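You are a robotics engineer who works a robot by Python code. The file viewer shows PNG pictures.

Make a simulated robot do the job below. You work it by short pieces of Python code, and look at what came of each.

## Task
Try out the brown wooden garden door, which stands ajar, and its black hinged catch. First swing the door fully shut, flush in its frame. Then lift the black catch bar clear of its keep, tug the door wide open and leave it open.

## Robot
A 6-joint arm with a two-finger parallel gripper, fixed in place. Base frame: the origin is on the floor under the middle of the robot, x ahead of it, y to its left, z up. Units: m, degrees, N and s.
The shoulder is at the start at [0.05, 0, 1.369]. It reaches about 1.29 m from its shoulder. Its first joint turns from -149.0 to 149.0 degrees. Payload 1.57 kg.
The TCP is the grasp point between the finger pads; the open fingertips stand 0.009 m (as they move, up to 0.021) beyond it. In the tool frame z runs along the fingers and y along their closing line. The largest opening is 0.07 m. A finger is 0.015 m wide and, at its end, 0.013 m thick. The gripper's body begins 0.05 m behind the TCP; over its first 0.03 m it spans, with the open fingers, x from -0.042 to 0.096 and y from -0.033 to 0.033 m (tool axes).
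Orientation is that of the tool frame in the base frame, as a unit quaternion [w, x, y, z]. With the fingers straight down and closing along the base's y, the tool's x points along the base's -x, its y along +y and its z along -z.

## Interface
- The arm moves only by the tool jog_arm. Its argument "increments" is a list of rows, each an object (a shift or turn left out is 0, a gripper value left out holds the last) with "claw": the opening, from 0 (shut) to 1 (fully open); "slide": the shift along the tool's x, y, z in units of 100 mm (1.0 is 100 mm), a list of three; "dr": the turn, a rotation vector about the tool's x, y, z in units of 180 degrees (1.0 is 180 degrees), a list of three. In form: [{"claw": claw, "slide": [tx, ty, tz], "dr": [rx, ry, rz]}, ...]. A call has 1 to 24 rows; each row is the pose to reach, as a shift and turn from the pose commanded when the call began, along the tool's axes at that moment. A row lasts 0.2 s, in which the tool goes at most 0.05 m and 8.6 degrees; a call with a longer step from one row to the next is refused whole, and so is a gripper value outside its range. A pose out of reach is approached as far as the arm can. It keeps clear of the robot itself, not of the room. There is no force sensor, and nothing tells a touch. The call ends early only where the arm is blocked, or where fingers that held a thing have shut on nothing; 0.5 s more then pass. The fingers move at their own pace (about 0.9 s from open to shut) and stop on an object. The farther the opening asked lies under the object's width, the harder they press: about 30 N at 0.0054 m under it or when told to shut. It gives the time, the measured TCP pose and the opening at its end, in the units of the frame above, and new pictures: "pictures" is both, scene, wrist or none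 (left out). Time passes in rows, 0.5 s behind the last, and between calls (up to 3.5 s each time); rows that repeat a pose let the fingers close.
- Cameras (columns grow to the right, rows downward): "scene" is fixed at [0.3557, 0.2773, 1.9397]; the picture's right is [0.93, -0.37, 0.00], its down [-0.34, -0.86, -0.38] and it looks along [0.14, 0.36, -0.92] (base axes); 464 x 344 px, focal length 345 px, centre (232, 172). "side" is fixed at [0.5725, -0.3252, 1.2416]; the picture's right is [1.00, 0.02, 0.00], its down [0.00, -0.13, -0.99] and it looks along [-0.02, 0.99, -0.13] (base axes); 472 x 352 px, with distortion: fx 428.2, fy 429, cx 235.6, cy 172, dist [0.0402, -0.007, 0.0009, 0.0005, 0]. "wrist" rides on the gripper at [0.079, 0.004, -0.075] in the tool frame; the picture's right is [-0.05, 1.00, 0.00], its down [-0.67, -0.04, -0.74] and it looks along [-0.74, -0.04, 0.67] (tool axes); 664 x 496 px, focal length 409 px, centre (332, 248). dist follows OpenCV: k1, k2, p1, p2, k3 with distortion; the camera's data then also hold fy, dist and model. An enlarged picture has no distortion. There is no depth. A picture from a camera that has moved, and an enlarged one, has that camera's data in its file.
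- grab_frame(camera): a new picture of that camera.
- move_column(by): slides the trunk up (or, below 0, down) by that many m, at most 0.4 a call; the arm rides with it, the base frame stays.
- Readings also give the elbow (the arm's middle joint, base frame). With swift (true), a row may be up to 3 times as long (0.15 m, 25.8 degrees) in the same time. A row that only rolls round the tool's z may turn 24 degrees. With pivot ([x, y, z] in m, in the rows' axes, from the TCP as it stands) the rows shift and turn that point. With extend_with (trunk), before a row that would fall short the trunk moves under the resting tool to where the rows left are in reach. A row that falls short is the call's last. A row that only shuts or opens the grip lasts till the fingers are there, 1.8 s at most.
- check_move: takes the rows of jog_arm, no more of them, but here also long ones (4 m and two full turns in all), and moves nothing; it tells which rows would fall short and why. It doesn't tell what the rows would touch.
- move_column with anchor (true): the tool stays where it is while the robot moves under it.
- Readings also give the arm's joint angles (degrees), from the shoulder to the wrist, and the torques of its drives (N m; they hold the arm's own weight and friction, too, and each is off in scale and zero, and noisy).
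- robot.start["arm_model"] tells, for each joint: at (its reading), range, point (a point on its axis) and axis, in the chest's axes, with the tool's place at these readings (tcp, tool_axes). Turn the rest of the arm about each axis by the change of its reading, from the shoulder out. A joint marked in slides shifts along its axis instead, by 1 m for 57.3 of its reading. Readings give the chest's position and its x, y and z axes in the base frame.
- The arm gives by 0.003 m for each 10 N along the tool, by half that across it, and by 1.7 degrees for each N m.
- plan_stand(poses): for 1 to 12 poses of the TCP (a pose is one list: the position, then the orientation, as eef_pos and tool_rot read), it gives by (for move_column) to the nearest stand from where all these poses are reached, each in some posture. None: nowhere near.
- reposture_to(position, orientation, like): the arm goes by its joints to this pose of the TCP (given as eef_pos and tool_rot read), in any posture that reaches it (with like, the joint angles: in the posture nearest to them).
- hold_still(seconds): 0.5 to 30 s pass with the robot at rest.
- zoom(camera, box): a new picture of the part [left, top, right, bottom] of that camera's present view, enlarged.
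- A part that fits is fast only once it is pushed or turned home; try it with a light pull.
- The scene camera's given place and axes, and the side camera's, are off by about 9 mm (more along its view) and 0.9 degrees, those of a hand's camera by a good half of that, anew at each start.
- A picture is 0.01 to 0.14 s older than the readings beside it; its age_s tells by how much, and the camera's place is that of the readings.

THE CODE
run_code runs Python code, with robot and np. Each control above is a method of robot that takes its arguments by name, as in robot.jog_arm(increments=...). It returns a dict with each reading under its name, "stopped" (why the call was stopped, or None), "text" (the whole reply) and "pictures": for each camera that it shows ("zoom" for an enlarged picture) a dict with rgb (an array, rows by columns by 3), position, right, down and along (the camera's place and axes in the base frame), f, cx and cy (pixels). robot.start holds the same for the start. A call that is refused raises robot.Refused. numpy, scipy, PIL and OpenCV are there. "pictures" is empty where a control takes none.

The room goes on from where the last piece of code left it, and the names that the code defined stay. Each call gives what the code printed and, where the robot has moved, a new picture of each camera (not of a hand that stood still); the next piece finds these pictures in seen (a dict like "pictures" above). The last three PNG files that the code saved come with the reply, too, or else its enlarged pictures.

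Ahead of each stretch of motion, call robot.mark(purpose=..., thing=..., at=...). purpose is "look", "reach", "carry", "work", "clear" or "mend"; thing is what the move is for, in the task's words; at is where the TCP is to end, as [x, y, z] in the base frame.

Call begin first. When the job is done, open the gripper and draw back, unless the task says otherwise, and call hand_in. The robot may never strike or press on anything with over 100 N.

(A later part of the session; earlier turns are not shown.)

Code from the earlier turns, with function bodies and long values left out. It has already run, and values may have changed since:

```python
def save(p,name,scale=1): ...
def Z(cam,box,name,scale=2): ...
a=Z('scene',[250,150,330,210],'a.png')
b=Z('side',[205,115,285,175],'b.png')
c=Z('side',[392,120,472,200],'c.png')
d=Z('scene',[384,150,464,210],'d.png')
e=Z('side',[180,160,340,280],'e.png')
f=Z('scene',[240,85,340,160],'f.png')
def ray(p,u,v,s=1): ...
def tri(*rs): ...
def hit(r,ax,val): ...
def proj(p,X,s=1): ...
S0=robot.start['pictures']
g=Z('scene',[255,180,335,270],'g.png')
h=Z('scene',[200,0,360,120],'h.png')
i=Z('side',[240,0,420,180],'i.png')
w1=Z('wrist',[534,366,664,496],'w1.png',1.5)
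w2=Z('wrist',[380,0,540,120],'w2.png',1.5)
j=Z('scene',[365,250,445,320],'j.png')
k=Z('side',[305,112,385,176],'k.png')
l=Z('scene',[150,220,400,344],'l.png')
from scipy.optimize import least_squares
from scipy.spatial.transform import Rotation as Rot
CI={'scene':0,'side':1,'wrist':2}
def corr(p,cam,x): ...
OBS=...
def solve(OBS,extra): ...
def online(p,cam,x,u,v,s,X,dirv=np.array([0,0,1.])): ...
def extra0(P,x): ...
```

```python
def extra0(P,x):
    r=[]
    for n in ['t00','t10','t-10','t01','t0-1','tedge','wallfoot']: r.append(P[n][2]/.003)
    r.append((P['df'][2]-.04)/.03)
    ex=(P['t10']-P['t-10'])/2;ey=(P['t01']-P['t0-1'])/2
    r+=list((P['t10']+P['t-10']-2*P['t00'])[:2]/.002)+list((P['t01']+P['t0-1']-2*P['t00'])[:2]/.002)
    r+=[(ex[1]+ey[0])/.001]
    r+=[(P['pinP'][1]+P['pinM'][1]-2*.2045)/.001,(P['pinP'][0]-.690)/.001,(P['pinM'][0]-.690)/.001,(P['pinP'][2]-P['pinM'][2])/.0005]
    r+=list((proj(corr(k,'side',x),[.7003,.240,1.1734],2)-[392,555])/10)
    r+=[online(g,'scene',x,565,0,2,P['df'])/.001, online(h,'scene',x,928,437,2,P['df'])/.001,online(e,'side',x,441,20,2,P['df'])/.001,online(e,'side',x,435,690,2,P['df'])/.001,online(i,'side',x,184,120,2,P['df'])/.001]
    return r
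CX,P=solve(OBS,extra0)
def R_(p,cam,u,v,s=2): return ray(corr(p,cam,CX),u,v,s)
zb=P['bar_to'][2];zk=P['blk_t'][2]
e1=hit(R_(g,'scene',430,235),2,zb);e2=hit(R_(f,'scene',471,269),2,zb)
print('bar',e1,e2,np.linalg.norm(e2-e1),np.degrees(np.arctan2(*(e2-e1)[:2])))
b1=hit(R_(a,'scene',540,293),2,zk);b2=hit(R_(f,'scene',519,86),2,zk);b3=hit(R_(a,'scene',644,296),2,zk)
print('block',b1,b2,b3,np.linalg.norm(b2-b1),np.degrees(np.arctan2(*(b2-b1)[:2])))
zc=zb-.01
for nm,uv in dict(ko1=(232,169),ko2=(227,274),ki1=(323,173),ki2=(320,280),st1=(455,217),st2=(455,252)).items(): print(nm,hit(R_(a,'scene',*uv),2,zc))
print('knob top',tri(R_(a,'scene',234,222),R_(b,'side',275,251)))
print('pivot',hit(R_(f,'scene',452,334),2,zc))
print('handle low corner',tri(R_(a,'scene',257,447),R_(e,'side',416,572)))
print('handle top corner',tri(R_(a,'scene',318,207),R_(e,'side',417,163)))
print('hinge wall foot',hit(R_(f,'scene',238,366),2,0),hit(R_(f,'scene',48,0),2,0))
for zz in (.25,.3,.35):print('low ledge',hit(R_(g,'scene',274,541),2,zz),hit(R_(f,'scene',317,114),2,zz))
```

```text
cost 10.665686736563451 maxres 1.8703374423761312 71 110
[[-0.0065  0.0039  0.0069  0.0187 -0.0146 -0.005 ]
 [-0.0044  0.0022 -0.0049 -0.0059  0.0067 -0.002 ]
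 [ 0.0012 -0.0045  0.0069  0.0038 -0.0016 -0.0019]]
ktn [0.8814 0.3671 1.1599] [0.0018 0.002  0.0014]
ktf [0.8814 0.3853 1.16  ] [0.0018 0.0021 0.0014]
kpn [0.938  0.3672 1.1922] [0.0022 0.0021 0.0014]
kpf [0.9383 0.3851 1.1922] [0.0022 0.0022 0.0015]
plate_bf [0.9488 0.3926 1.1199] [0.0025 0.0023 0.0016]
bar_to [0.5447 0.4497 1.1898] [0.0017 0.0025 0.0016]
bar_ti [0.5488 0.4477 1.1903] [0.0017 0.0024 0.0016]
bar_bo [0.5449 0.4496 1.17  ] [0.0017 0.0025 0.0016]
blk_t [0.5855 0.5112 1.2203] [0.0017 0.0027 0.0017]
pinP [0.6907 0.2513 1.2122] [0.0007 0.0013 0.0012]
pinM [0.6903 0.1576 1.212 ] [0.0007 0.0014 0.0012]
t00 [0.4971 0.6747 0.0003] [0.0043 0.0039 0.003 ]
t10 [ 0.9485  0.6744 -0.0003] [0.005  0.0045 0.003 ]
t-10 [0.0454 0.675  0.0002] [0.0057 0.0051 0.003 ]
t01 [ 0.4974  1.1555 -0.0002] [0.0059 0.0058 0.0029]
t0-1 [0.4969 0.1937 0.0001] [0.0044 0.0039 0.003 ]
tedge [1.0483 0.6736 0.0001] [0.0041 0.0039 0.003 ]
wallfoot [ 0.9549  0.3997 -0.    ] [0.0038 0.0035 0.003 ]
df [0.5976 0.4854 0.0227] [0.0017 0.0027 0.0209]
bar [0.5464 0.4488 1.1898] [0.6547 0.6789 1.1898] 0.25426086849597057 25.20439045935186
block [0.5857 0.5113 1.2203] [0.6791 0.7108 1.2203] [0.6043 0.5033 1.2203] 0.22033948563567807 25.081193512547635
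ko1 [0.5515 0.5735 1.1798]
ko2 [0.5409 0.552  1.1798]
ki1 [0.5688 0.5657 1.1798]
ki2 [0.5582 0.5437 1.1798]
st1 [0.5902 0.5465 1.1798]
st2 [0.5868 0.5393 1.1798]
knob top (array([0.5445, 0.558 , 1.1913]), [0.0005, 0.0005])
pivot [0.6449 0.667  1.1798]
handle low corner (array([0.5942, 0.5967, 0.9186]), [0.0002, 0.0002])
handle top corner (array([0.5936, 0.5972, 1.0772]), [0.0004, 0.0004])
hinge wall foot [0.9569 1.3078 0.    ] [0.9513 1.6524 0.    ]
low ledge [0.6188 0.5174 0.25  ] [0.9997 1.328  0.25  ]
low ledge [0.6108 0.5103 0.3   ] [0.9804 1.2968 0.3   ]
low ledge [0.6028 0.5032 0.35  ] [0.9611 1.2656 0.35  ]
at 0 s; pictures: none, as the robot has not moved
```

```python
H=np.array([.95,1.297,0.]);UP=np.array([0,0,1.])
def tn(th):
    r=np.radians(th);return np.array([np.sin(r),np.cos(r),0]),np.array([-np.cos(r),np.sin(r),0])
def D(th,s,nn,z):
    t,n=tn(th);return H-s*t+nn*n+z*UP
def Dinv(th,X):
    t,n=tn(th);X=np.asarray(X)-H;return np.stack([-X@t,X@n,X[...,2]],-1)
TH0=25.15
for nm,X in dict(df=P['df'],barend=e1,barend2=e2,blk=b1,blk2=b2,blk3=b3,knob=[.5549,.5587,1.18],piv=[.6449,.667,1.18],handle=[.594,.597,1]).items(): print(nm,Dinv(TH0,X))
def hitdoor(r,th,nn):
    t,n=tn(th);o,dd=r;return Dinv(th,o+dd*(nn-(o-H)@n)/(dd@n))
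NF=Dinv(TH0,P['df'])[1]
print('upper ledge',hitdoor(R_(h,'scene',868,455),TH0,NF),hitdoor(R_(h,'scene',765,686),TH0,NF))
def Rtool(th,el,ph):
    # el: angle of the hand out of the door's plane; ph: angle of the hand above the level, seen along the door's normal
    t,n=tn(th);el=np.radians(el);ph=np.radians(ph)
    z=-(np.cos(el)*(-t*np.cos(ph)+UP*np.sin(ph))+np.sin(el)*n)
    x=n-(n@z)*z;x/=np.linalg.norm(x);return np.array([x,np.cross(z,x),z]).T
def q2R(q): return Rot.from_quat([q[1],q[2],q[3],q[0]]).as_matrix()
def R2q(R): q=Rot.from_matrix(R).as_quat();return [q[3],q[0],q[1],q[2]]
def rows(p0,R0,poses):
    out=[]
    for ps in poses:
        r={'slide':[float(v) for v in R0.T@(ps[0]-p0)*10],'dr':[float(v) for v in Rot.from_matrix(R0.T@ps[1]).as_rotvec()/np.pi]}
        if len(ps)>2 and ps[2] is not None: r['claw']=float(ps[2])
        out.append(r)
    return out
def boxpts(lo,hi,st=.006):
    ax=[np.linspace(a_,b_,max(2,int((b_-a_)/st)+1)) for a_,b_ in zip(lo,hi)];return np.stack(np.meshgrid(*ax),-1).reshape(-1,3)
def handpts(w):
    tip=.009+.012*np.sqrt(max(0,1-(w/.07)**2));L=[]
    for sg in(1,-1):
        L.append(boxpts([-.009,w/2,tip-.034],[.009,w/2+.014,tip],.004)*[1,sg,1])
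        L.append(boxpts([-.0105,w/2,tip-.048],[.0105,w/2+.02,tip-.03],.004)*[1,sg,1])
        L.append(boxpts([-.009,0,-.055],[.009,max(w/2+.012,.025),tip-.045])*[1,sg,1])
    L.append(boxpts([-.022,-.033,-.09],[.022,.033,-.05]));L.append(boxpts([-.042,-.02,-.1],[-.02,.02,-.06]))
    L.append(boxpts([.07,-.014,-.106],[.107,.02,-.068]));L.append(boxpts([.03,-.006,-.12],[.09,.008,-.088]))
    an=np.linspace(0,2*np.pi,30)
    for zz in np.arange(-.18,-.085,.008): L.append(np.c_[.038*np.cos(an),.038*np.sin(an),np.full(30,zz)])
    return np.vstack(L)
def sdbox(X,lo,hi):
    q=np.maximum(np.array(lo)-X,X-np.array(hi));return np.linalg.norm(np.maximum(q,0),axis=1)+np.minimum(q.max(1),0)
def envd(X,th,lift=0):
    Q=Dinv(th,X);o={}
    o['wall']=sdbox(X,[.948,-2,0],[1.2,.40,2.2])
    o['keep']=np.min([sdbox(X,[.881+.057*u,.367,1.155],[.94,.385,1.16+.032*(u+.1)]) for u in np.arange(0,1,.1)],0)
    o['door']=sdbox(Q,[0,NF-.024,0],[.885,NF,2]);o['block']=sdbox(Q,[.645,NF,1.14],[.867,NF+.021,1.221]);o['ledge']=sdbox(Q,[0,NF,1.46],[.867,NF+.021,1.6])
    o['handle']=sdbox(Q,[.777,NF,.91],[.793,.034,1.085])
    r=np.radians(lift);B=Q-[.70,0,1.18];B=np.c_[B[:,0]*np.cos(r)+B[:,2]*np.sin(r),B[:,1],-B[:,0]*np.sin(r)+B[:,2]*np.cos(r)]
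    o['bar']=sdbox(B,[-.015,.003,-.01],[.24,.009,.01])
    q=np.c_[np.hypot(B[:,0]-.136,B[:,2])-.012,np.abs(B[:,1]-.044)-.0095];o['knob']=np.linalg.norm(np.maximum(q,0),axis=1)+np.minimum(q.max(1),0)
    return o
def clear(p,R,w,th,lift=0):
    o={k_:v.min() for k_,v in envd(p+handpts(w)@R.T,th,lift).items()}
    W=p-.186*R[:,2];S=np.array([.05,0,W[2]]);A=S+np.linspace(.2,1,80)[:,None]*(W-S)
    oa={k_:v.min()-.055 for k_,v in envd(A,th,lift).items()};ka=min(oa,key=oa.get)
    u=(W-S)/np.linalg.norm(W-S)
    return ' '.join(f'{k_}:{v*1000:.0f}' for k_,v in o.items() if v<.06)+f' | arm {ka}:{oa[ka]*1000:.0f} | r {np.linalg.norm(W-S):.3f} az {np.degrees(np.arctan2(u[1],u[0])):.0f} wz {W[2]:.3f} pitch {np.degrees(np.arccos(u@R[:,2])):.0f}'
for el,ph in [(30,35),(25,45),(20,50),(15,55),(15,45),(20,40),(10,55)]:
    print(el,ph)
    for th in(0,35,70,73):
        R=Rtool(th,el,ph);print('   ',th,clear(D(th,.836,.044,1.18)-.005*R[:,2],R,.045 if th==0 else .024,th))
p0=np.array(robot.start['eef_pos']);R0=q2R(robot.start['tool_rot'])
for dz in(-.03,-.06,-.1,.05): print(dz,robot.check_move(increments=rows(p0,R0,[(p0+[0,0,dz],R0)]))['text'])
```

```text
df [ 0.8844 -0.026   0.0227]
barend [0.9393 0.0049 1.1898]
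barend2 [0.685  0.0046 1.1898]
blk [ 0.866  -0.0042  1.2203]
blk2 [ 0.6457 -0.0039  1.2203]
blk3 [ 0.8654 -0.0244  1.2203]
knob [0.8362 0.0439 1.18  ]
piv [0.6999 0.0084 1.18  ]
handle [0.7849 0.0248 1.    ]
upper ledge [ 0.8597 -0.026   1.5466] [ 0.863  -0.026   1.4492]
30 35
    0 wall:38 keep:15 door:56 block:35 bar:21 knob:11 | arm wall:82 | r 0.827 az 23 wz 1.275 pitch 42
    35 door:55 block:34 bar:20 knob:0 | arm bar:104 | r 0.625 az 69 wz 1.275 pitch 55
    70 door:55 block:34 bar:20 knob:0 | arm bar:54 | r 1.097 az 93 wz 1.275 pitch 106
    73 door:55 block:34 bar:20 knob:0 | arm bar:50 | r 1.148 az 93 wz 1.275 pitch 109
25 45
    0 wall:31 keep:21 door:56 block:35 bar:21 knob:11 | arm wall:68 | r 0.846 az 24 wz 1.302 pitch 50
    35 door:55 block:34 bar:20 knob:0 | arm bar:107 | r 0.634 az 67 wz 1.302 pitch 57
    70 door:55 block:34 bar:20 knob:0 | arm door:61 | r 1.087 az 92 wz 1.302 pitch 102
    73 door:55 block:34 bar:20 knob:0 | arm door:53 | r 1.137 az 93 wz 1.302 pitch 105
20 50
    0 wall:25 keep:21 door:53 block:36 bar:22 knob:11 | arm wall:52 | r 0.863 az 24 wz 1.317 pitch 56
    35 door:53 block:35 bar:21 knob:0 | arm door:96 | r 0.638 az 65 wz 1.317 pitch 58
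    70 door:53 block:35 bar:21 knob:0 | arm door:51 | r 1.075 az 92 wz 1.317 pitch 98
    73 door:53 block:35 bar:21 knob:0 | arm door:44 | r 1.124 az 92 wz 1.317 pitch 100
15 55
    0 wall:18 keep:21 door:46 block:34 bar:23 knob:11 | arm wall:36 | r 0.881 az 24 wz 1.331 pitch 63
    35 door:46 block:34 bar:22 knob:0 | arm door:77 | r 0.645 az 64 wz 1.331 pitch 60
    70 door:46 block:34 bar:22 knob:0 | arm door:38 | r 1.063 az 91 wz 1.331 pitch 94
    73 door:46 block:34 bar:22 knob:0 | arm door:32 | r 1.111 az 91 wz 1.331 pitch 96
15 45
    0 wall:18 keep:19 door:46 block:34 bar:23 knob:11 | arm wall:36 | r 0.872 az 22 wz 1.310 pitch 60
    35 door:46 block:34 bar:22 knob:0 | arm door:90 | r 0.620 az 64 wz 1.310 pitch 51
    70 door:46 block:34 bar:22 knob:0 | arm door:59 | r 1.055 az 92 wz 1.310 pitch 92
    73 door:46 block:34 bar:22 knob:0 | arm door:54 | r 1.105 az 93 wz 1.310 pitch 95
20 40
    0 wall:25 keep:16 door:53 block:36 bar:22 knob:11 | arm wall:52 | r 0.854 az 22 wz 1.295 pitch 54
    35 door:53 block:35 bar:21 knob:0 | arm bar:94 | r 0.616 az 66 wz 1.295 pitch 50
    70 door:53 block:35 bar:21 knob:0 | arm bar:67 | r 1.068 az 93 wz 1.295 pitch 97
    73 door:53 block:35 bar:21 knob:0 | arm door:63 | r 1.119 az 93 wz 1.295 pitch 99
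10 55
    0 wall:12 keep:21 door:40 block:28 bar:24 knob:11 | arm wall:20 | r 0.895 az 23 wz 1.334 pitch 68
    35 door:40 block:28 bar:23 knob:0 | arm door:64 | r 0.640 az 63 wz 1.334 pitch 58
    70 door:40 block:28 bar:23 knob:0 | arm door:35 | r 1.047 az 91 wz 1.334 pitch 89
    73 door:40 block:28 bar:23 knob:0 | arm door:30 | r 1.095 az 91 wz 1.334 pitch 91
-0.03 would fall short: row 1 (row 1: the arm can't take that pose from this posture; short by 0.03 m and 0.0 degrees; no clear posture reaches the last pose from here; with extend_with the robot looks for a place from which the rows are in reach)
-0.06 would fall short: row 1 (row 1: the arm can't take that pose from this posture; short by 0.06 m and 0.0 degrees; no clear posture reaches the last pose from here; with extend_with the robot looks for a place from which the rows are in reach)
-0.1 would fall short: row 1 (row 1: the arm can't take that pose from this posture; short by 0.1 m and 0.0 degrees; the last pose is in reach with the trunk moved by -0.1 m; with extend_with the robot looks for a place from which the rows are in reach)
0.05 would fall short: row 1 (row 1: the arm can't take that pose from this posture; short by 0.05 m and 0.0 degrees; the last pose is in reach with the trunk moved by 0.05 m; with extend_with the robot looks for a place from which the rows are in reach)
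at 0 s; pictures: scene, wrist, side
```

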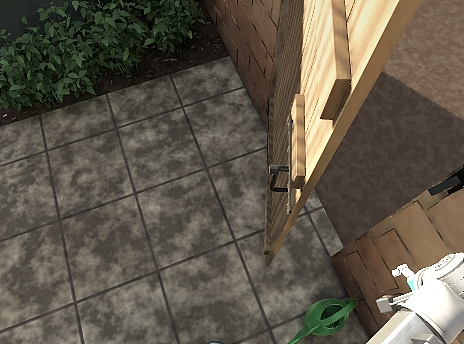

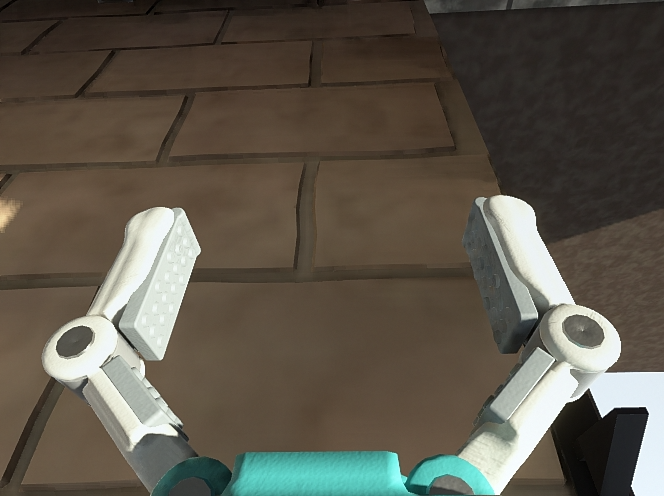

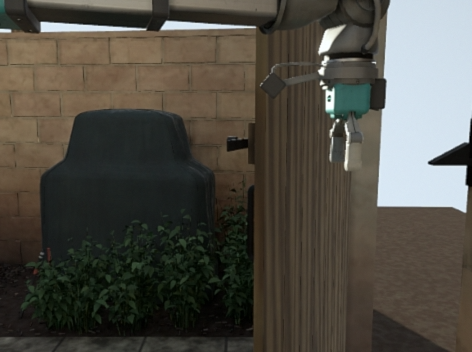

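```python
from scipy.spatial.transform import Slerp
LW=.1861;SH=np.array([.05,0,0])
def ss(u): u=np.clip(u,0,1);return u*u*(3-2*u)
def trap(u,a=.25):
    u=np.clip(u,0,1);v=1/(1-a)
    return v*u*u/(2*a) if u<a else (1-v*(1-u)**2/(2*a) if u>1-a else v*(u-a/2))
def slerp(Ra,Rb,u): return Slerp([0,1],Rot.from_matrix([Ra,Rb]))(float(np.clip(u,0,1))).as_matrix()
def polar(p,R): W=p-LW*R[:,2]-SH;return np.hypot(W[0],W[1]),np.arctan2(W[1],W[0]),W[2]
def unpolar(r,az,z,R): return SH+np.array([r*np.cos(az),r*np.sin(az),z])+LW*R[:,2]
def steps(p,R,poses):
    dp=[];da=[]
    for ps in poses:
        dp.append(np.linalg.norm(ps[0]-p));da.append(np.degrees(Rot.from_matrix(R.T@ps[1]).magnitude()));p,R=ps[:2]
    return round(max(dp),4),round(max(da),2)
BY=-.065
pA=p0+[0,0,BY];WZ=polar(pA,R0)[2]
def pushpose(th,gap=0):
    R=Rtool(th,66,35);p=D(th,.83,NF+.021+gap,0);p[2]=WZ+LW*R[2,2];return p,R
pB,RB=pushpose(TH0,.012)
ra,aa,_=polar(pA,R0);rb,ab,_=polar(pB,RB)
N=20;reach=[]
for n_ in range(1,N+1):
    u=trap(n_/N);R=slerp(R0,RB,trap(n_/(N-2)))
    ua=u+.35*u*u*(1-u)*2.5
    r=ra+(rb-ra)*u-.085*np.sin(np.pi*u**1.25)
    reach.append((unpolar(r,aa+(ab-aa)*ua,WZ,R),R,max(0,1-n_/8)))
for ps in reach: print(ps[0],clear(ps[0],ps[1],ps[2]*.07,TH0))
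print(steps(pA,R0,reach))
push=[]
for n_ in range(1,25):
    th=(TH0+.83)*(1-trap(n_/24,.3));push.append(pushpose(min(th,TH0),max(0,np.radians(th-TH0)*.83))+(0,))
    if n_%4==0: print(round(th,1),push[-1][0],clear(*push[-1][:2],0,min(th,TH0)))
print(steps(pB,RB,push))
print(robot.check_move(increments=rows(pA,R0,reach))['text'])
print(robot.check_move(increments=rows(pA,R0,reach[1::2]+push[1::2]))['text'])
```

```text
[0.7007 0.2079 1.1174]  | arm wall:194 | r 0.681 az 18 wz 1.303 pitch 89
[0.701  0.2191 1.1176]  | arm wall:200 | r 0.679 az 19 wz 1.303 pitch 87
[0.7001 0.2374 1.1184]  | arm door:198 | r 0.673 az 20 wz 1.303 pitch 84
[0.6969 0.2624 1.1205]  | arm door:175 | r 0.664 az 22 wz 1.303 pitch 80
[0.6898 0.2929 1.1248]  | arm door:146 | r 0.652 az 25 wz 1.303 pitch 74
[0.678  0.324  1.1311]  | arm door:118 | r 0.638 az 28 wz 1.303 pitch 68
[0.6645 0.3521 1.1391] bar:49 | arm door:97 | r 0.624 az 32 wz 1.303 pitch 63
[0.6502 0.3772 1.1488] bar:21 | arm door:86 | r 0.611 az 35 wz 1.303 pitch 59
[0.6359 0.3994 1.16  ] door:47 bar:2 | arm door:80 | r 0.601 az 39 wz 1.303 pitch 55
[0.6225 0.4191 1.1726] door:35 block:53 bar:11 | arm bar:80 | r 0.594 az 42 wz 1.303 pitch 53
[0.6106 0.4368 1.1863] door:20 block:42 bar:17 knob:52 | arm bar:85 | r 0.590 az 45 wz 1.303 pitch 52
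[0.6007 0.4533 1.2009] door:3 block:29 bar:11 knob:42 | arm bar:94 | r 0.591 az 48 wz 1.303 pitch 52
[0.593  0.4691 1.2162] door:-8 block:16 bar:17 knob:41 | arm bar:106 | r 0.597 az 51 wz 1.303 pitch 54
[0.5876 0.4846 1.2316] door:-11 block:6 bar:25 knob:43 | arm bar:118 | r 0.607 az 53 wz 1.303 pitch 56
[0.5841 0.5015 1.244 ] door:-4 block:4 bar:36 knob:45 | arm knob:128 | r 0.621 az 55 wz 1.303 pitch 59
[0.5836 0.5176 1.253 ] door:3 block:10 bar:44 knob:50 | arm knob:126 | r 0.637 az 56 wz 1.303 pitch 61
[0.5855 0.5304 1.2583] door:7 block:16 bar:49 knob:50 | arm knob:124 | r 0.651 az 57 wz 1.303 pitch 63
[0.5881 0.5403 1.2601] door:9 block:18 bar:51 knob:46 | arm knob:122 | r 0.662 az 57 wz 1.303 pitch 63
[0.5901 0.5466 1.2601] door:10 block:18 bar:50 knob:44 | arm knob:120 | r 0.668 az 57 wz 1.303 pitch 63
[0.5909 0.5487 1.2601] door:10 block:18 bar:50 knob:44 | arm knob:120 | r 0.670 az 57 wz 1.303 pitch 63
(np.float64(0.0338), np.float64(7.09))
24.3 [0.6135 0.5383 1.2601] door:-2 block:18 bar:50 knob:43 | arm knob:111 | r 0.672 az 55 wz 1.303 pitch 60
19.2 [0.6821 0.5114 1.2601] door:-2 block:18 bar:50 knob:43 | arm knob:111 | r 0.680 az 48 wz 1.303 pitch 49
13.0 [0.7683 0.4871 1.2601] door:-2 block:18 bar:50 knob:43 | arm knob:111 | r 0.712 az 41 wz 1.303 pitch 36
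6.8 [0.8566 0.4723 1.2601] door:-2 block:18 bar:50 knob:43 | arm knob:111 | r 0.764 az 34 wz 1.303 pitch 25
1.7 [0.9301 0.4672 1.2601] wall:50 door:-2 block:18 bar:50 knob:43 | arm knob:111 | r 0.819 az 30 wz 1.303 pitch 18
0.0 [0.955  0.467  1.2601] wall:31 door:-2 block:18 bar:50 knob:43 | arm wall:108 | r 0.839 az 29 wz 1.303 pitch 16
(np.float64(0.0224), np.float64(1.55))
every row is in reach
every row is in reach
at 0 s; pictures: scene, wrist, side
```

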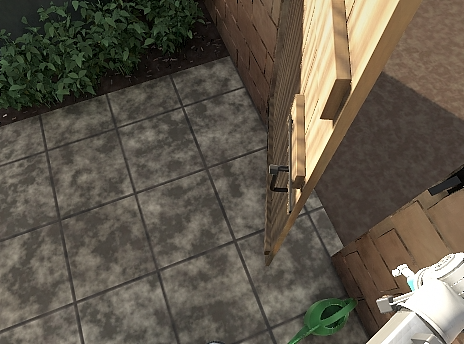

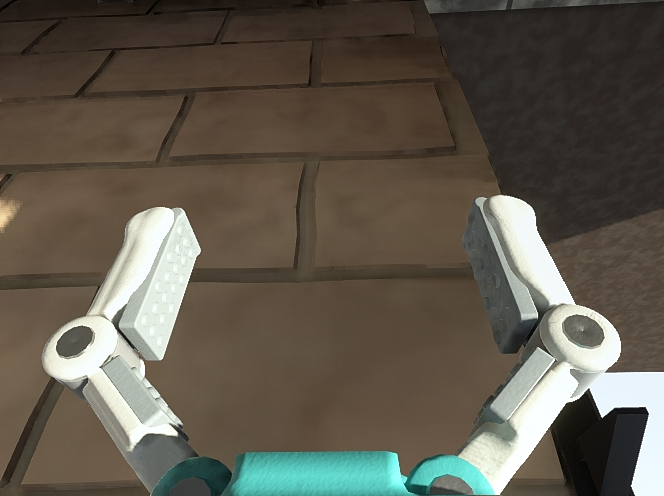

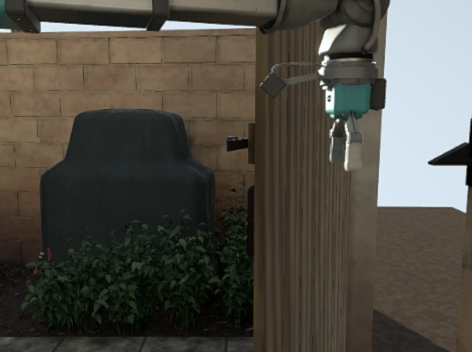

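```python
def bez(C,u):
    C=[np.array(c_,float) for c_ in C]
    while len(C)>1: C=[(1-u)*C[i]+u*C[i+1] for i in range(len(C)-1)]
    return C[0]
def atwz(xy,R,wz=None): return np.array([xy[0],xy[1],(WZ if wz is None else wz)+LW*R[2,2]])
pB,RB=pushpose(TH0,.015)
N=21;reach=[]
for n_ in range(1,N+1):
    u=trap(n_/N,.3);R=slerp(R0,RB,trap(n_/15,.17))
    reach.append((atwz(bez([pA[:2],(.615,.32),(.485,.555),pB[:2]],u),R),R,max(0,1-n_/8)))
for ps in reach: print(ps[0],clear(ps[0],ps[1],ps[2]*.07,TH0))
print(steps(pA,R0,reach))
print(robot.check_move(increments=rows(pA,R0,reach))['text'])
```

```text
[0.6989 0.206  1.1174]  | arm wall:198 | r 0.677 az 18 wz 1.303 pitch 89
[0.6947 0.2118 1.1181]  | arm wall:213 | r 0.663 az 18 wz 1.303 pitch 85
[0.6876 0.2218 1.1208]  | arm door:214 | r 0.640 az 19 wz 1.303 pitch 79
[0.6774 0.2366 1.1259]  | arm door:202 | r 0.615 az 21 wz 1.303 pitch 73
[0.664  0.2567 1.1332]  | arm door:188 | r 0.591 az 23 wz 1.303 pitch 66
[0.6475 0.2825 1.1426]  | arm bar:167 | r 0.569 az 27 wz 1.303 pitch 60
[0.6291 0.3132 1.1538]  | arm bar:143 | r 0.552 az 31 wz 1.303 pitch 56
[0.6113 0.3448 1.1667] bar:57 | arm bar:126 | r 0.542 az 36 wz 1.303 pitch 52
[0.5947 0.3764 1.181 ] bar:40 | arm bar:116 | r 0.540 az 41 wz 1.303 pitch 51
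[0.5801 0.4074 1.1966] door:54 bar:36 | arm bar:116 | r 0.544 az 46 wz 1.303 pitch 51
[0.5677 0.437  1.213 ] door:32 block:50 bar:18 | arm bar:124 | r 0.556 az 50 wz 1.303 pitch 53
[0.5583 0.4646 1.2301] door:18 block:30 bar:21 | arm bar:138 | r 0.573 az 54 wz 1.303 pitch 57
[0.5522 0.4895 1.2464] door:21 block:25 bar:34 | arm bar:152 | r 0.594 az 57 wz 1.303 pitch 61
[0.5501 0.511  1.2567] door:31 block:24 bar:45 | arm knob:154 | r 0.615 az 59 wz 1.303 pitch 64
[0.5524 0.5283 1.2601] door:36 block:29 bar:50 knob:54 | arm knob:151 | r 0.633 az 59 wz 1.303 pitch 65
[0.5585 0.5398 1.2601] door:36 block:28 bar:50 knob:51 | arm knob:145 | r 0.646 az 59 wz 1.303 pitch 65
[0.5665 0.5461 1.2601] door:31 block:25 bar:49 knob:50 | arm knob:139 | r 0.655 az 59 wz 1.303 pitch 65
[0.5748 0.549  1.2601] door:25 block:21 bar:49 knob:49 | arm knob:132 | r 0.662 az 59 wz 1.303 pitch 65
[0.5818 0.5499 1.2601] door:19 block:19 bar:49 knob:47 | arm knob:127 | r 0.666 az 58 wz 1.303 pitch 64
[0.5865 0.55   1.2601] door:15 block:18 bar:49 knob:45 | arm knob:123 | r 0.669 az 58 wz 1.303 pitch 64
[0.5882 0.55   1.2601] door:13 block:18 bar:50 knob:44 | arm knob:122 | r 0.670 az 58 wz 1.303 pitch 64
(np.float64(0.0385), np.float64(7.69))
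every row is in reach
at 0 s; pictures: scene, wrist, side
```

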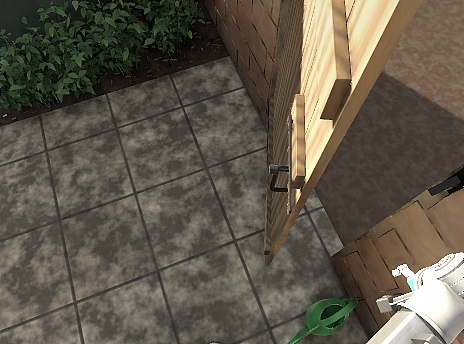

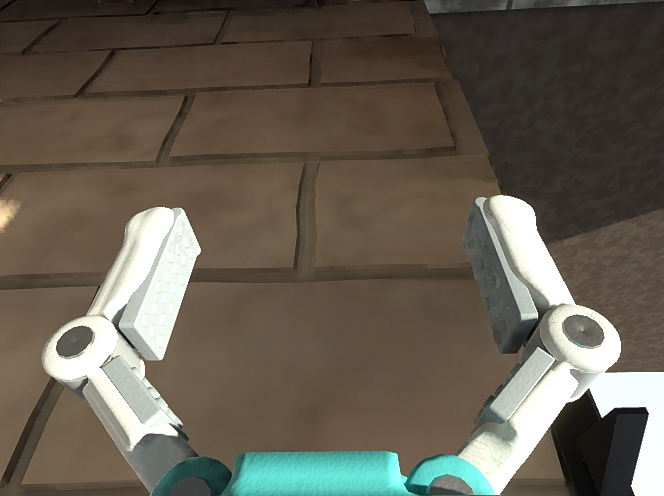

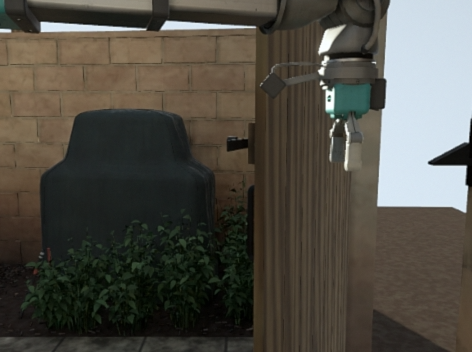

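```python
N=23;reach=[]
for n_ in range(1,N+1):
    u=trap(n_/N,.3);R=slerp(R0,RB,trap(n_/15,.17))
    reach.append((atwz(bez([pA[:2],(.605,.32),(.47,.555),pB[:2]],u),R),R,max(0,1-n_/8)))
def mind(ps,th,w=None,skip=(),lift=0):
    o=envd(ps[0]+handpts(ps[2]*.07 if w is None else w)@ps[1].T,th,lift);return min(v.min() for k_,v in o.items() if k_ not in skip)
cl=[mind(ps,TH0) for ps in reach];print(np.round(cl,3),steps(pA,R0,reach))
assert min(cl[:17])>.022
robot.mark(purpose='reach',thing='garden door',at=[float(v) for v in pB])
r=robot.move_column(by=BY);print(r['text'])
CP,CR=pA.copy(),R0.copy()
def go(poses,pics='none'):
    global CP,CR
    kw={} if pics=='none' else {'pictures':pics}
    r=robot.jog_arm(increments=rows(CP,CR,poses),**kw)
    CP,CR=poses[-1][0].copy(),poses[-1][1].copy()
    print(r['text']);print('stopped',r['stopped'],'err',np.array(r['eef_pos'])-CP,np.degrees(Rot.from_matrix(CR.T@q2R(r['tool_rot'])).as_rotvec()))
    return r
assert r['stopped'] is None and np.linalg.norm(np.array(r['eef_pos'])-pA)<.004
r=go(reach)
```

```text
[0.201 0.205 0.201 0.182 0.158 0.13  0.1   0.072 0.052 0.046 0.039 0.028
 0.027 0.029 0.034 0.033 0.033 0.03  0.025 0.021 0.019 0.015 0.013] (np.float64(0.0365), np.float64(7.69))
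time: 1.3
eef_pos: [0.6999, 0.205, 1.1182]
tool_rot: [0.0, 0.0, 1.0, -0.001]
width: 0.0696
joint angles: [-17.5, 0.0, 5.9, 5.7, 0.0, -90.0, 17.5]
joint torques: [-0.03, -0.04, 0.11, 0.07, 0.01, -0.02, 0.01]
elbow: [0.6085, 0.1749, 1.3057]
trunk travel left (down, up): [-0.799, 0.171]
chest position: [-0.0009, -0.0002, 1.3039]
chest axes: [[1.0, 0.0, 0.0], [0.0, 1.0, 0.0], [0.0, 0.0, 1.0]]
time: 6.2
eef_pos: [0.5879, 0.5514, 1.2605]
tool_rot: [0.556, 0.407, 0.671, 0.273]
width: 0.0001
joint angles: [-57.8, 0.0, 5.6, 5.4, -74.9, -63.7, 140.6]
joint torques: [-0.36, 0.01, -0.33, -0.32, -1.18, 0.13, 0.03]
elbow: [0.3537, 0.4825, 1.3046]
joints allow a turn about the tool's z of: [30.0, -310.0]
trunk travel left (down, up): [-0.799, 0.171]
chest position: [-0.0009, 0.0, 1.304]
chest axes: [[1.0, 0.0, 0.0], [0.0, 1.0, -0.0001], [0.0, 0.0001, 1.0]]
stopped None err [-0.0003  0.0014  0.0004] [-0.0609 -0.0104 -0.0093]
at 6 s; pictures: scene, wrist, side
```

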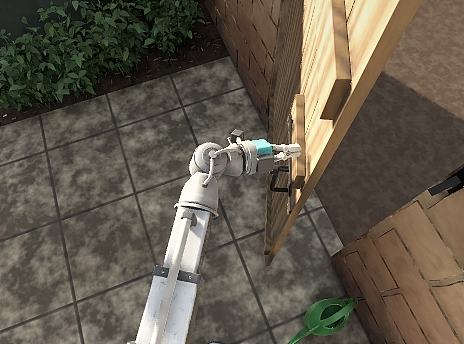

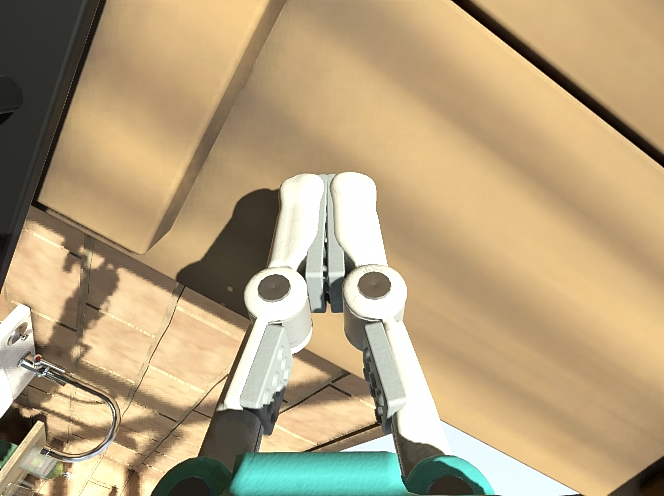

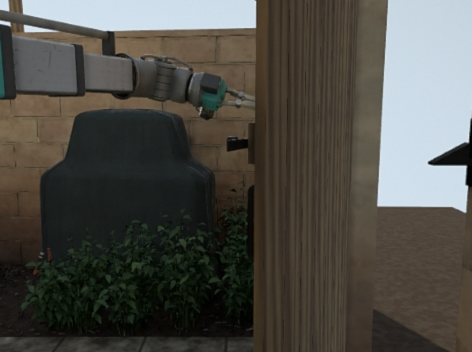

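```python
W1=seen['wrist']
for nm,X in dict(blk_t=P['blk_t'],blk_b=P['blk_t']-[0,0,.08],edge1=np.r_[P['df'][:2],1.25],edge2=np.r_[P['df'][:2],1.33],tip=CP+CR@[.0075,0,.021],tip19=CP+CR@[.0075,0,.019]).items(): print(nm,proj(corr(W1,'wrist',CX),X),proj(W1,X))
n1=Z('scene',[250,125,330,185],'n1.png')
print(proj(corr(n1,'scene',CX),CP+CR@[0,0,.021],2),proj(corr(n1,'scene',CX),P['blk_t'],2))
n2=Z('wrist',[20,130,420,330],'n2.png',1.5)
n3=Z('side',[190,70,270,130],'n3.png')
```

```text
blk_t [142.9506 263.5268] [156.3713 246.8906]
blk_b [-154.4787  108.564 ] [-121.8607   99.5162]
edge1 [226.4585 313.563 ] [233.543  297.7453]
edge2 [401.7483 404.2694] [401.2171 385.6346]
tip [321.8285 179.3664] [325.7201 166.1171]
tip19 [321.6847 184.1274] [325.6482 170.4634]
n1.png 5.73 times; it has an f, cx and cy of its own {'position': array([0.3557, 0.2773, 1.9397]), 'right': array([ 0.9285, -0.3712,  0.    ]), 'down': array([-0.3428, -0.8574, -0.3839]), 'along': array([ 0.1425,  0.3565, -0.9234]), 'f': 1977.0, 'cx': -100.5, 'cy': 269.5, 'age_s': 0.041} (344, 464, 3)
[593.6502 303.2331] [538.8006 580.3861]
n2.png 1.66 times; it has an f, cx and cy of its own {'position': array([0.5138, 0.6262, 1.2407]), 'right': array([0.246 , 0.4732, 0.8459]), 'down': array([-0.6975, -0.5196,  0.4935]), 'along': array([ 0.6731, -0.7114,  0.2023]), 'f': 679.3, 'cx': 517.9, 'cy': 277.9, 'age_s': 0.031} (496, 664, 3)
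n3.png 5.87 times; it has an f, cx and cy of its own {'position': array([ 0.5725, -0.3252,  1.2416]), 'right': array([0.9999, 0.0154, 0.    ]), 'down': array([ 0.002 , -0.1309, -0.9914]), 'along': array([-0.0152,  0.9913, -0.1309]), 'f': 2512.5, 'cx': 268.9, 'cy': 596.4, 'age_s': 0.042} (351, 472, 3)
at 6 s; pictures: n1.png, n2.png, n3.png
```

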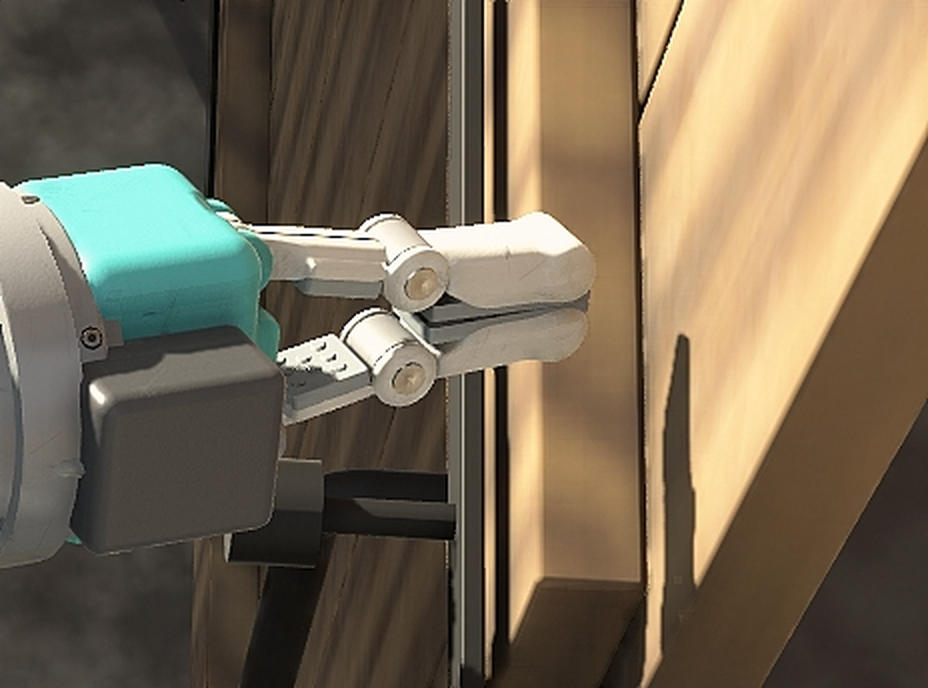

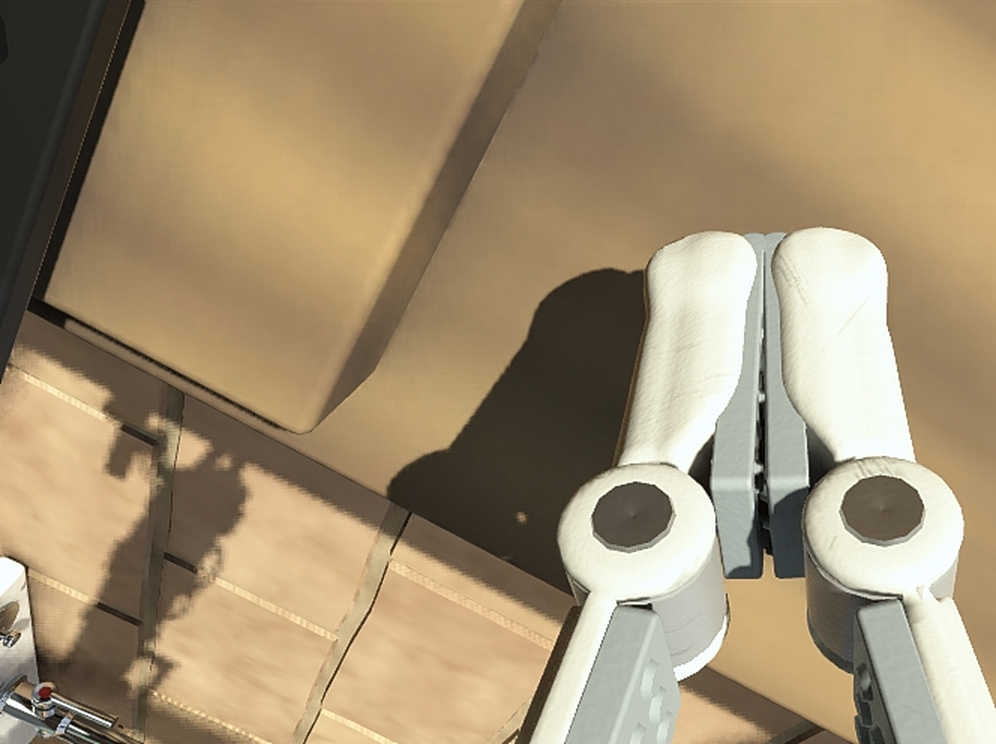

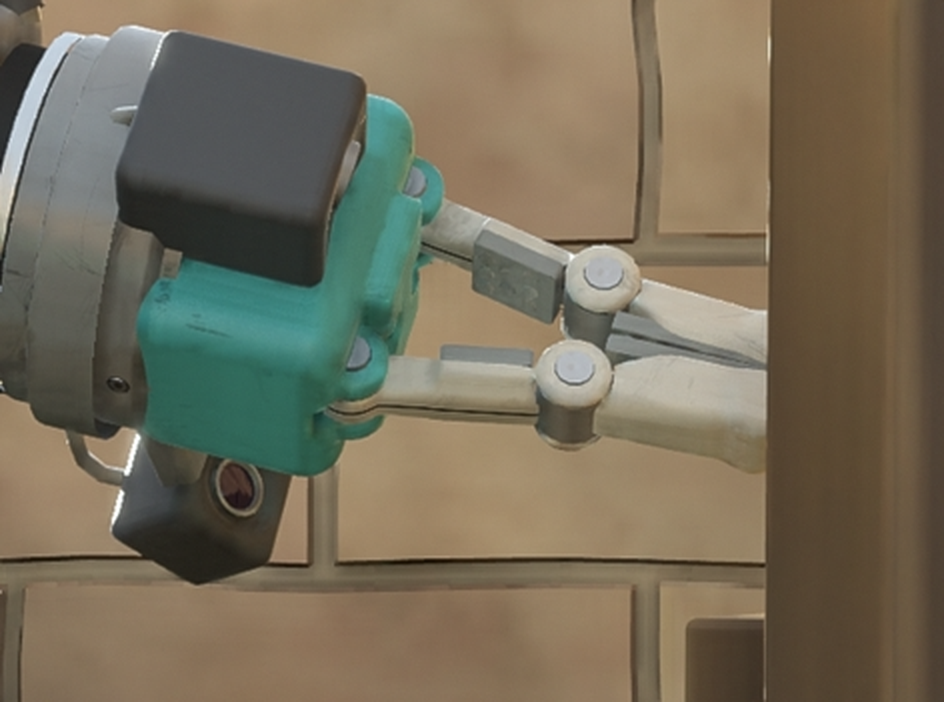

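```python
push=[]
for n_ in range(1,25):
    th=(TH0+1.035)*(1-trap(n_/24,.33));push.append(pushpose(min(th,TH0),max(0,np.radians(th-TH0)*.83))+(0,))
print(steps(CP,CR,push))
robot.mark(purpose='work',thing='garden door',at=[float(v) for v in push[-1][0]])
r=go(push)
o1=Z('side',[392,110,472,200],'o1.png')
o2=Z('scene',[364,90,464,210],'o2.png')
```

```text
(np.float64(0.0236), np.float64(1.63))
time: 11.1
eef_pos: [0.9482, 0.468, 1.2622]
tool_rot: [0.482, 0.254, 0.744, 0.387]
width: 0.0001
joint angles: [-29.1, 0.0, 10.3, 10.1, -33.4, -16.5, 92.1]
joint torques: [7.6, 0.01, 12.28, 12.67, -0.61, 1.67, -0.01]
elbow: [0.6915, 0.359, 1.3034]
joints allow a turn about the tool's z of: [80.0, -260.0]
trunk travel left (down, up): [-0.799, 0.171]
chest position: [-0.0019, -0.0003, 1.3049]
chest axes: [[1.0, 0.0, 0.0011], [0.0, 1.0, -0.0003], [-0.0011, 0.0003, 1.0]]
stopped None err [-0.0068  0.001   0.0021] [ 0.1966 -0.0201  0.2464]
o1.png 3.93 times; it has an f, cx and cy of its own {'position': array([ 0.5725, -0.3252,  1.2416]), 'right': array([0.9999, 0.0154, 0.    ]), 'down': array([ 0.002 , -0.1309, -0.9914]), 'along': array([-0.0152,  0.9913, -0.1309]), 'f': 1682.7, 'cx': -475.5, 'cy': 241.9, 'age_s': 0.046} (351, 472, 3)
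o2.png 2.87 times; it has an f, cx and cy of its own {'position': array([0.3557, 0.2773, 1.9397]), 'right': array([ 0.9285, -0.3712,  0.    ]), 'down': array([-0.3428, -0.8574, -0.3839]), 'along': array([ 0.1425,  0.3565, -0.9234]), 'f': 988.5, 'cx': -201.1, 'cy': 235.1, 'age_s': 0.045} (344, 464, 3)
at 11 s; pictures: scene, wrist, side, o1.png, o2.png
```

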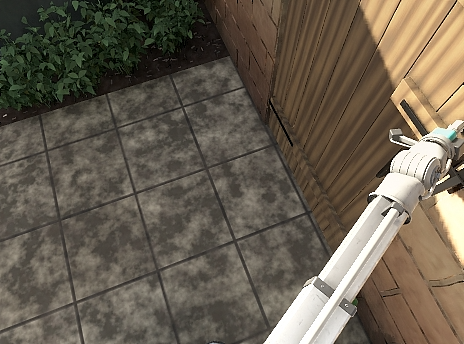

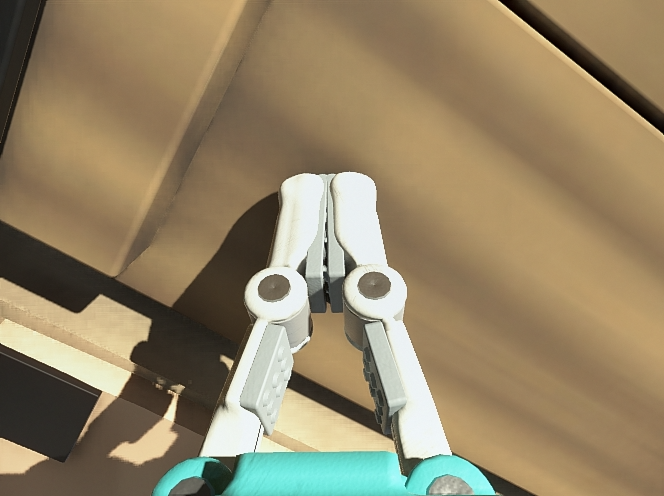

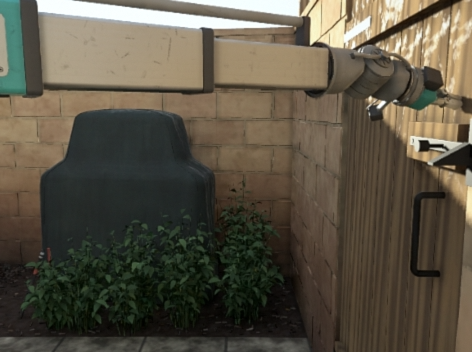

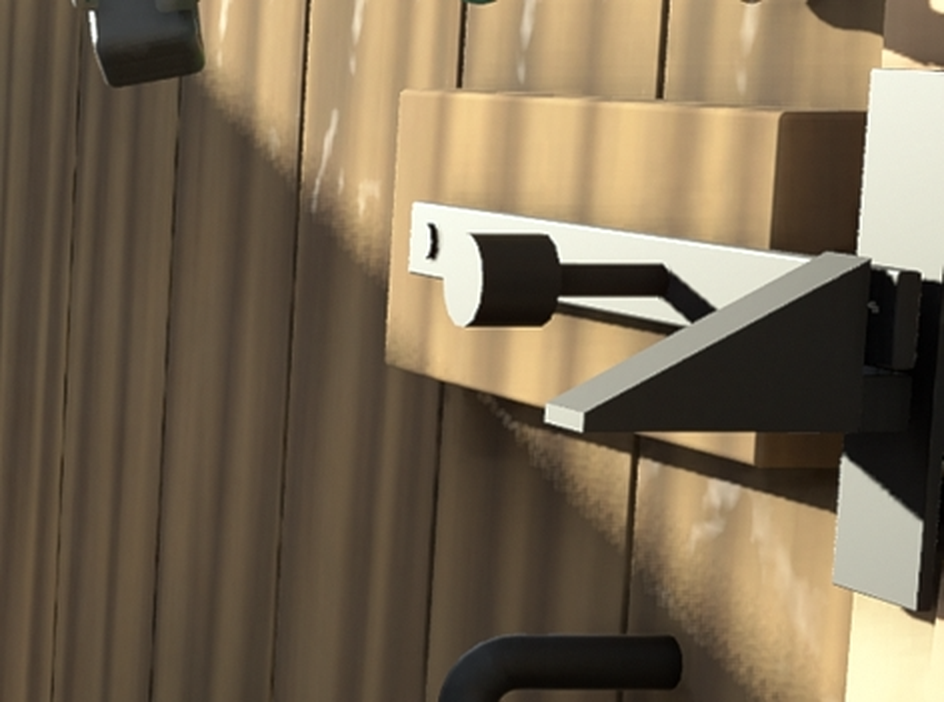

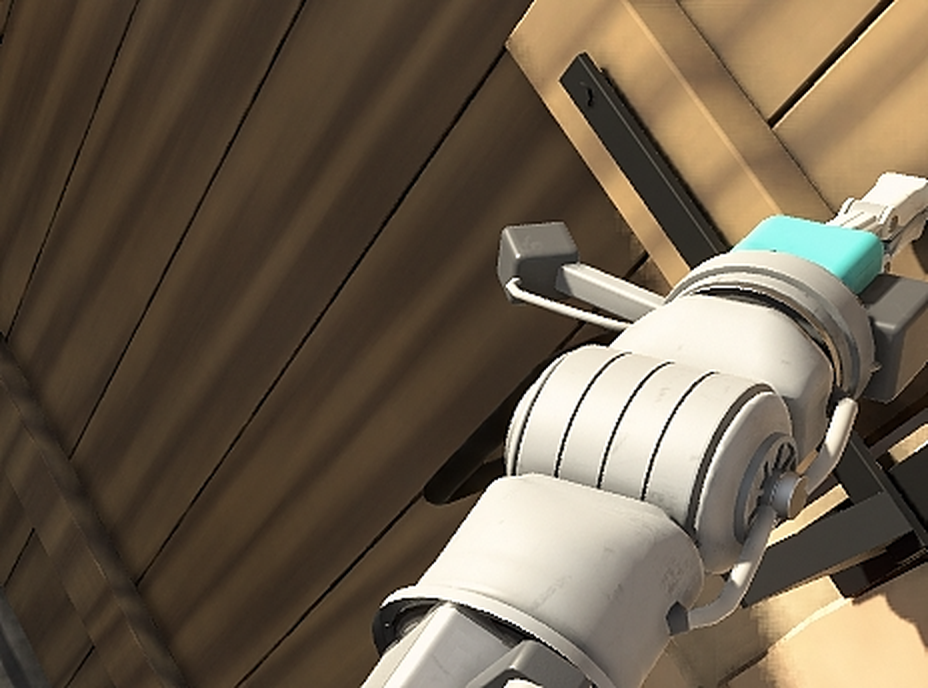

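```python
q1=Z('side',[404,125,472,180],'q1.png')
q2=Z('scene',[404,150,464,205],'q2.png')
q3=Z('scene',[245,70,325,160],'q3.png')
print('pivot head',tri(R_(o1,'side',429,241),R_(o2,'scene',585,94)),'model',D(0,.70,.0084,1.18))
print('bar tail top',tri(R_(o1,'side',413,202),R_(o2,'scene',580,55)),'model',D(0,.685,.007,1.19))
print('knob face',hit(R_(o1,'side',463,280),1,.461),'model',D(0,.836,.0535,1.18),proj(corr(o1,'side',CX),D(0,.836,.0535,1.18),2))
```

```text
q1.png 6.43 times; it has an f, cx and cy of its own {'position': array([ 0.5725, -0.3252,  1.2416]), 'right': array([0.9999, 0.0154, 0.    ]), 'down': array([ 0.002 , -0.1309, -0.9914]), 'along': array([-0.0152,  0.9913, -0.1309]), 'f': 2752.6, 'cx': -1052.1, 'cy': 299.9, 'age_s': 0.046} (351, 472, 3)
q2.png 6.25 times; it has an f, cx and cy of its own {'position': array([0.3557, 0.2773, 1.9397]), 'right': array([ 0.9285, -0.3712,  0.    ]), 'down': array([-0.3428, -0.8574, -0.3839]), 'along': array([ 0.1425,  0.3565, -0.9234]), 'f': 2156.7, 'cx': -987.1, 'cy': 137.6, 'age_s': 0.045} (344, 464, 3)
q3.png 3.82 times; it has an f, cx and cy of its own {'position': array([0.3557, 0.2773, 1.9397]), 'right': array([ 0.9285, -0.3712,  0.    ]), 'down': array([-0.3428, -0.8574, -0.3839]), 'along': array([ 0.1425,  0.3565, -0.9234]), 'f': 1318.0, 'cx': 29.4, 'cy': 389.9, 'age_s': 0.045} (344, 464, 3)
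pivot head (array([0.9394, 0.5982, 1.1809]), [0.0002, 0.0002]) model [0.9416 0.597  1.18  ]
bar tail top (array([0.9404, 0.6126, 1.191 ]), [0.0005, 0.0005]) model [0.943 0.612 1.19 ]
knob face [0.8929 0.461  1.1804] model [0.8965 0.461  1.18  ] [478.3411 281.8344]
at 11 s; pictures: q1.png, q2.png, q3.png
```

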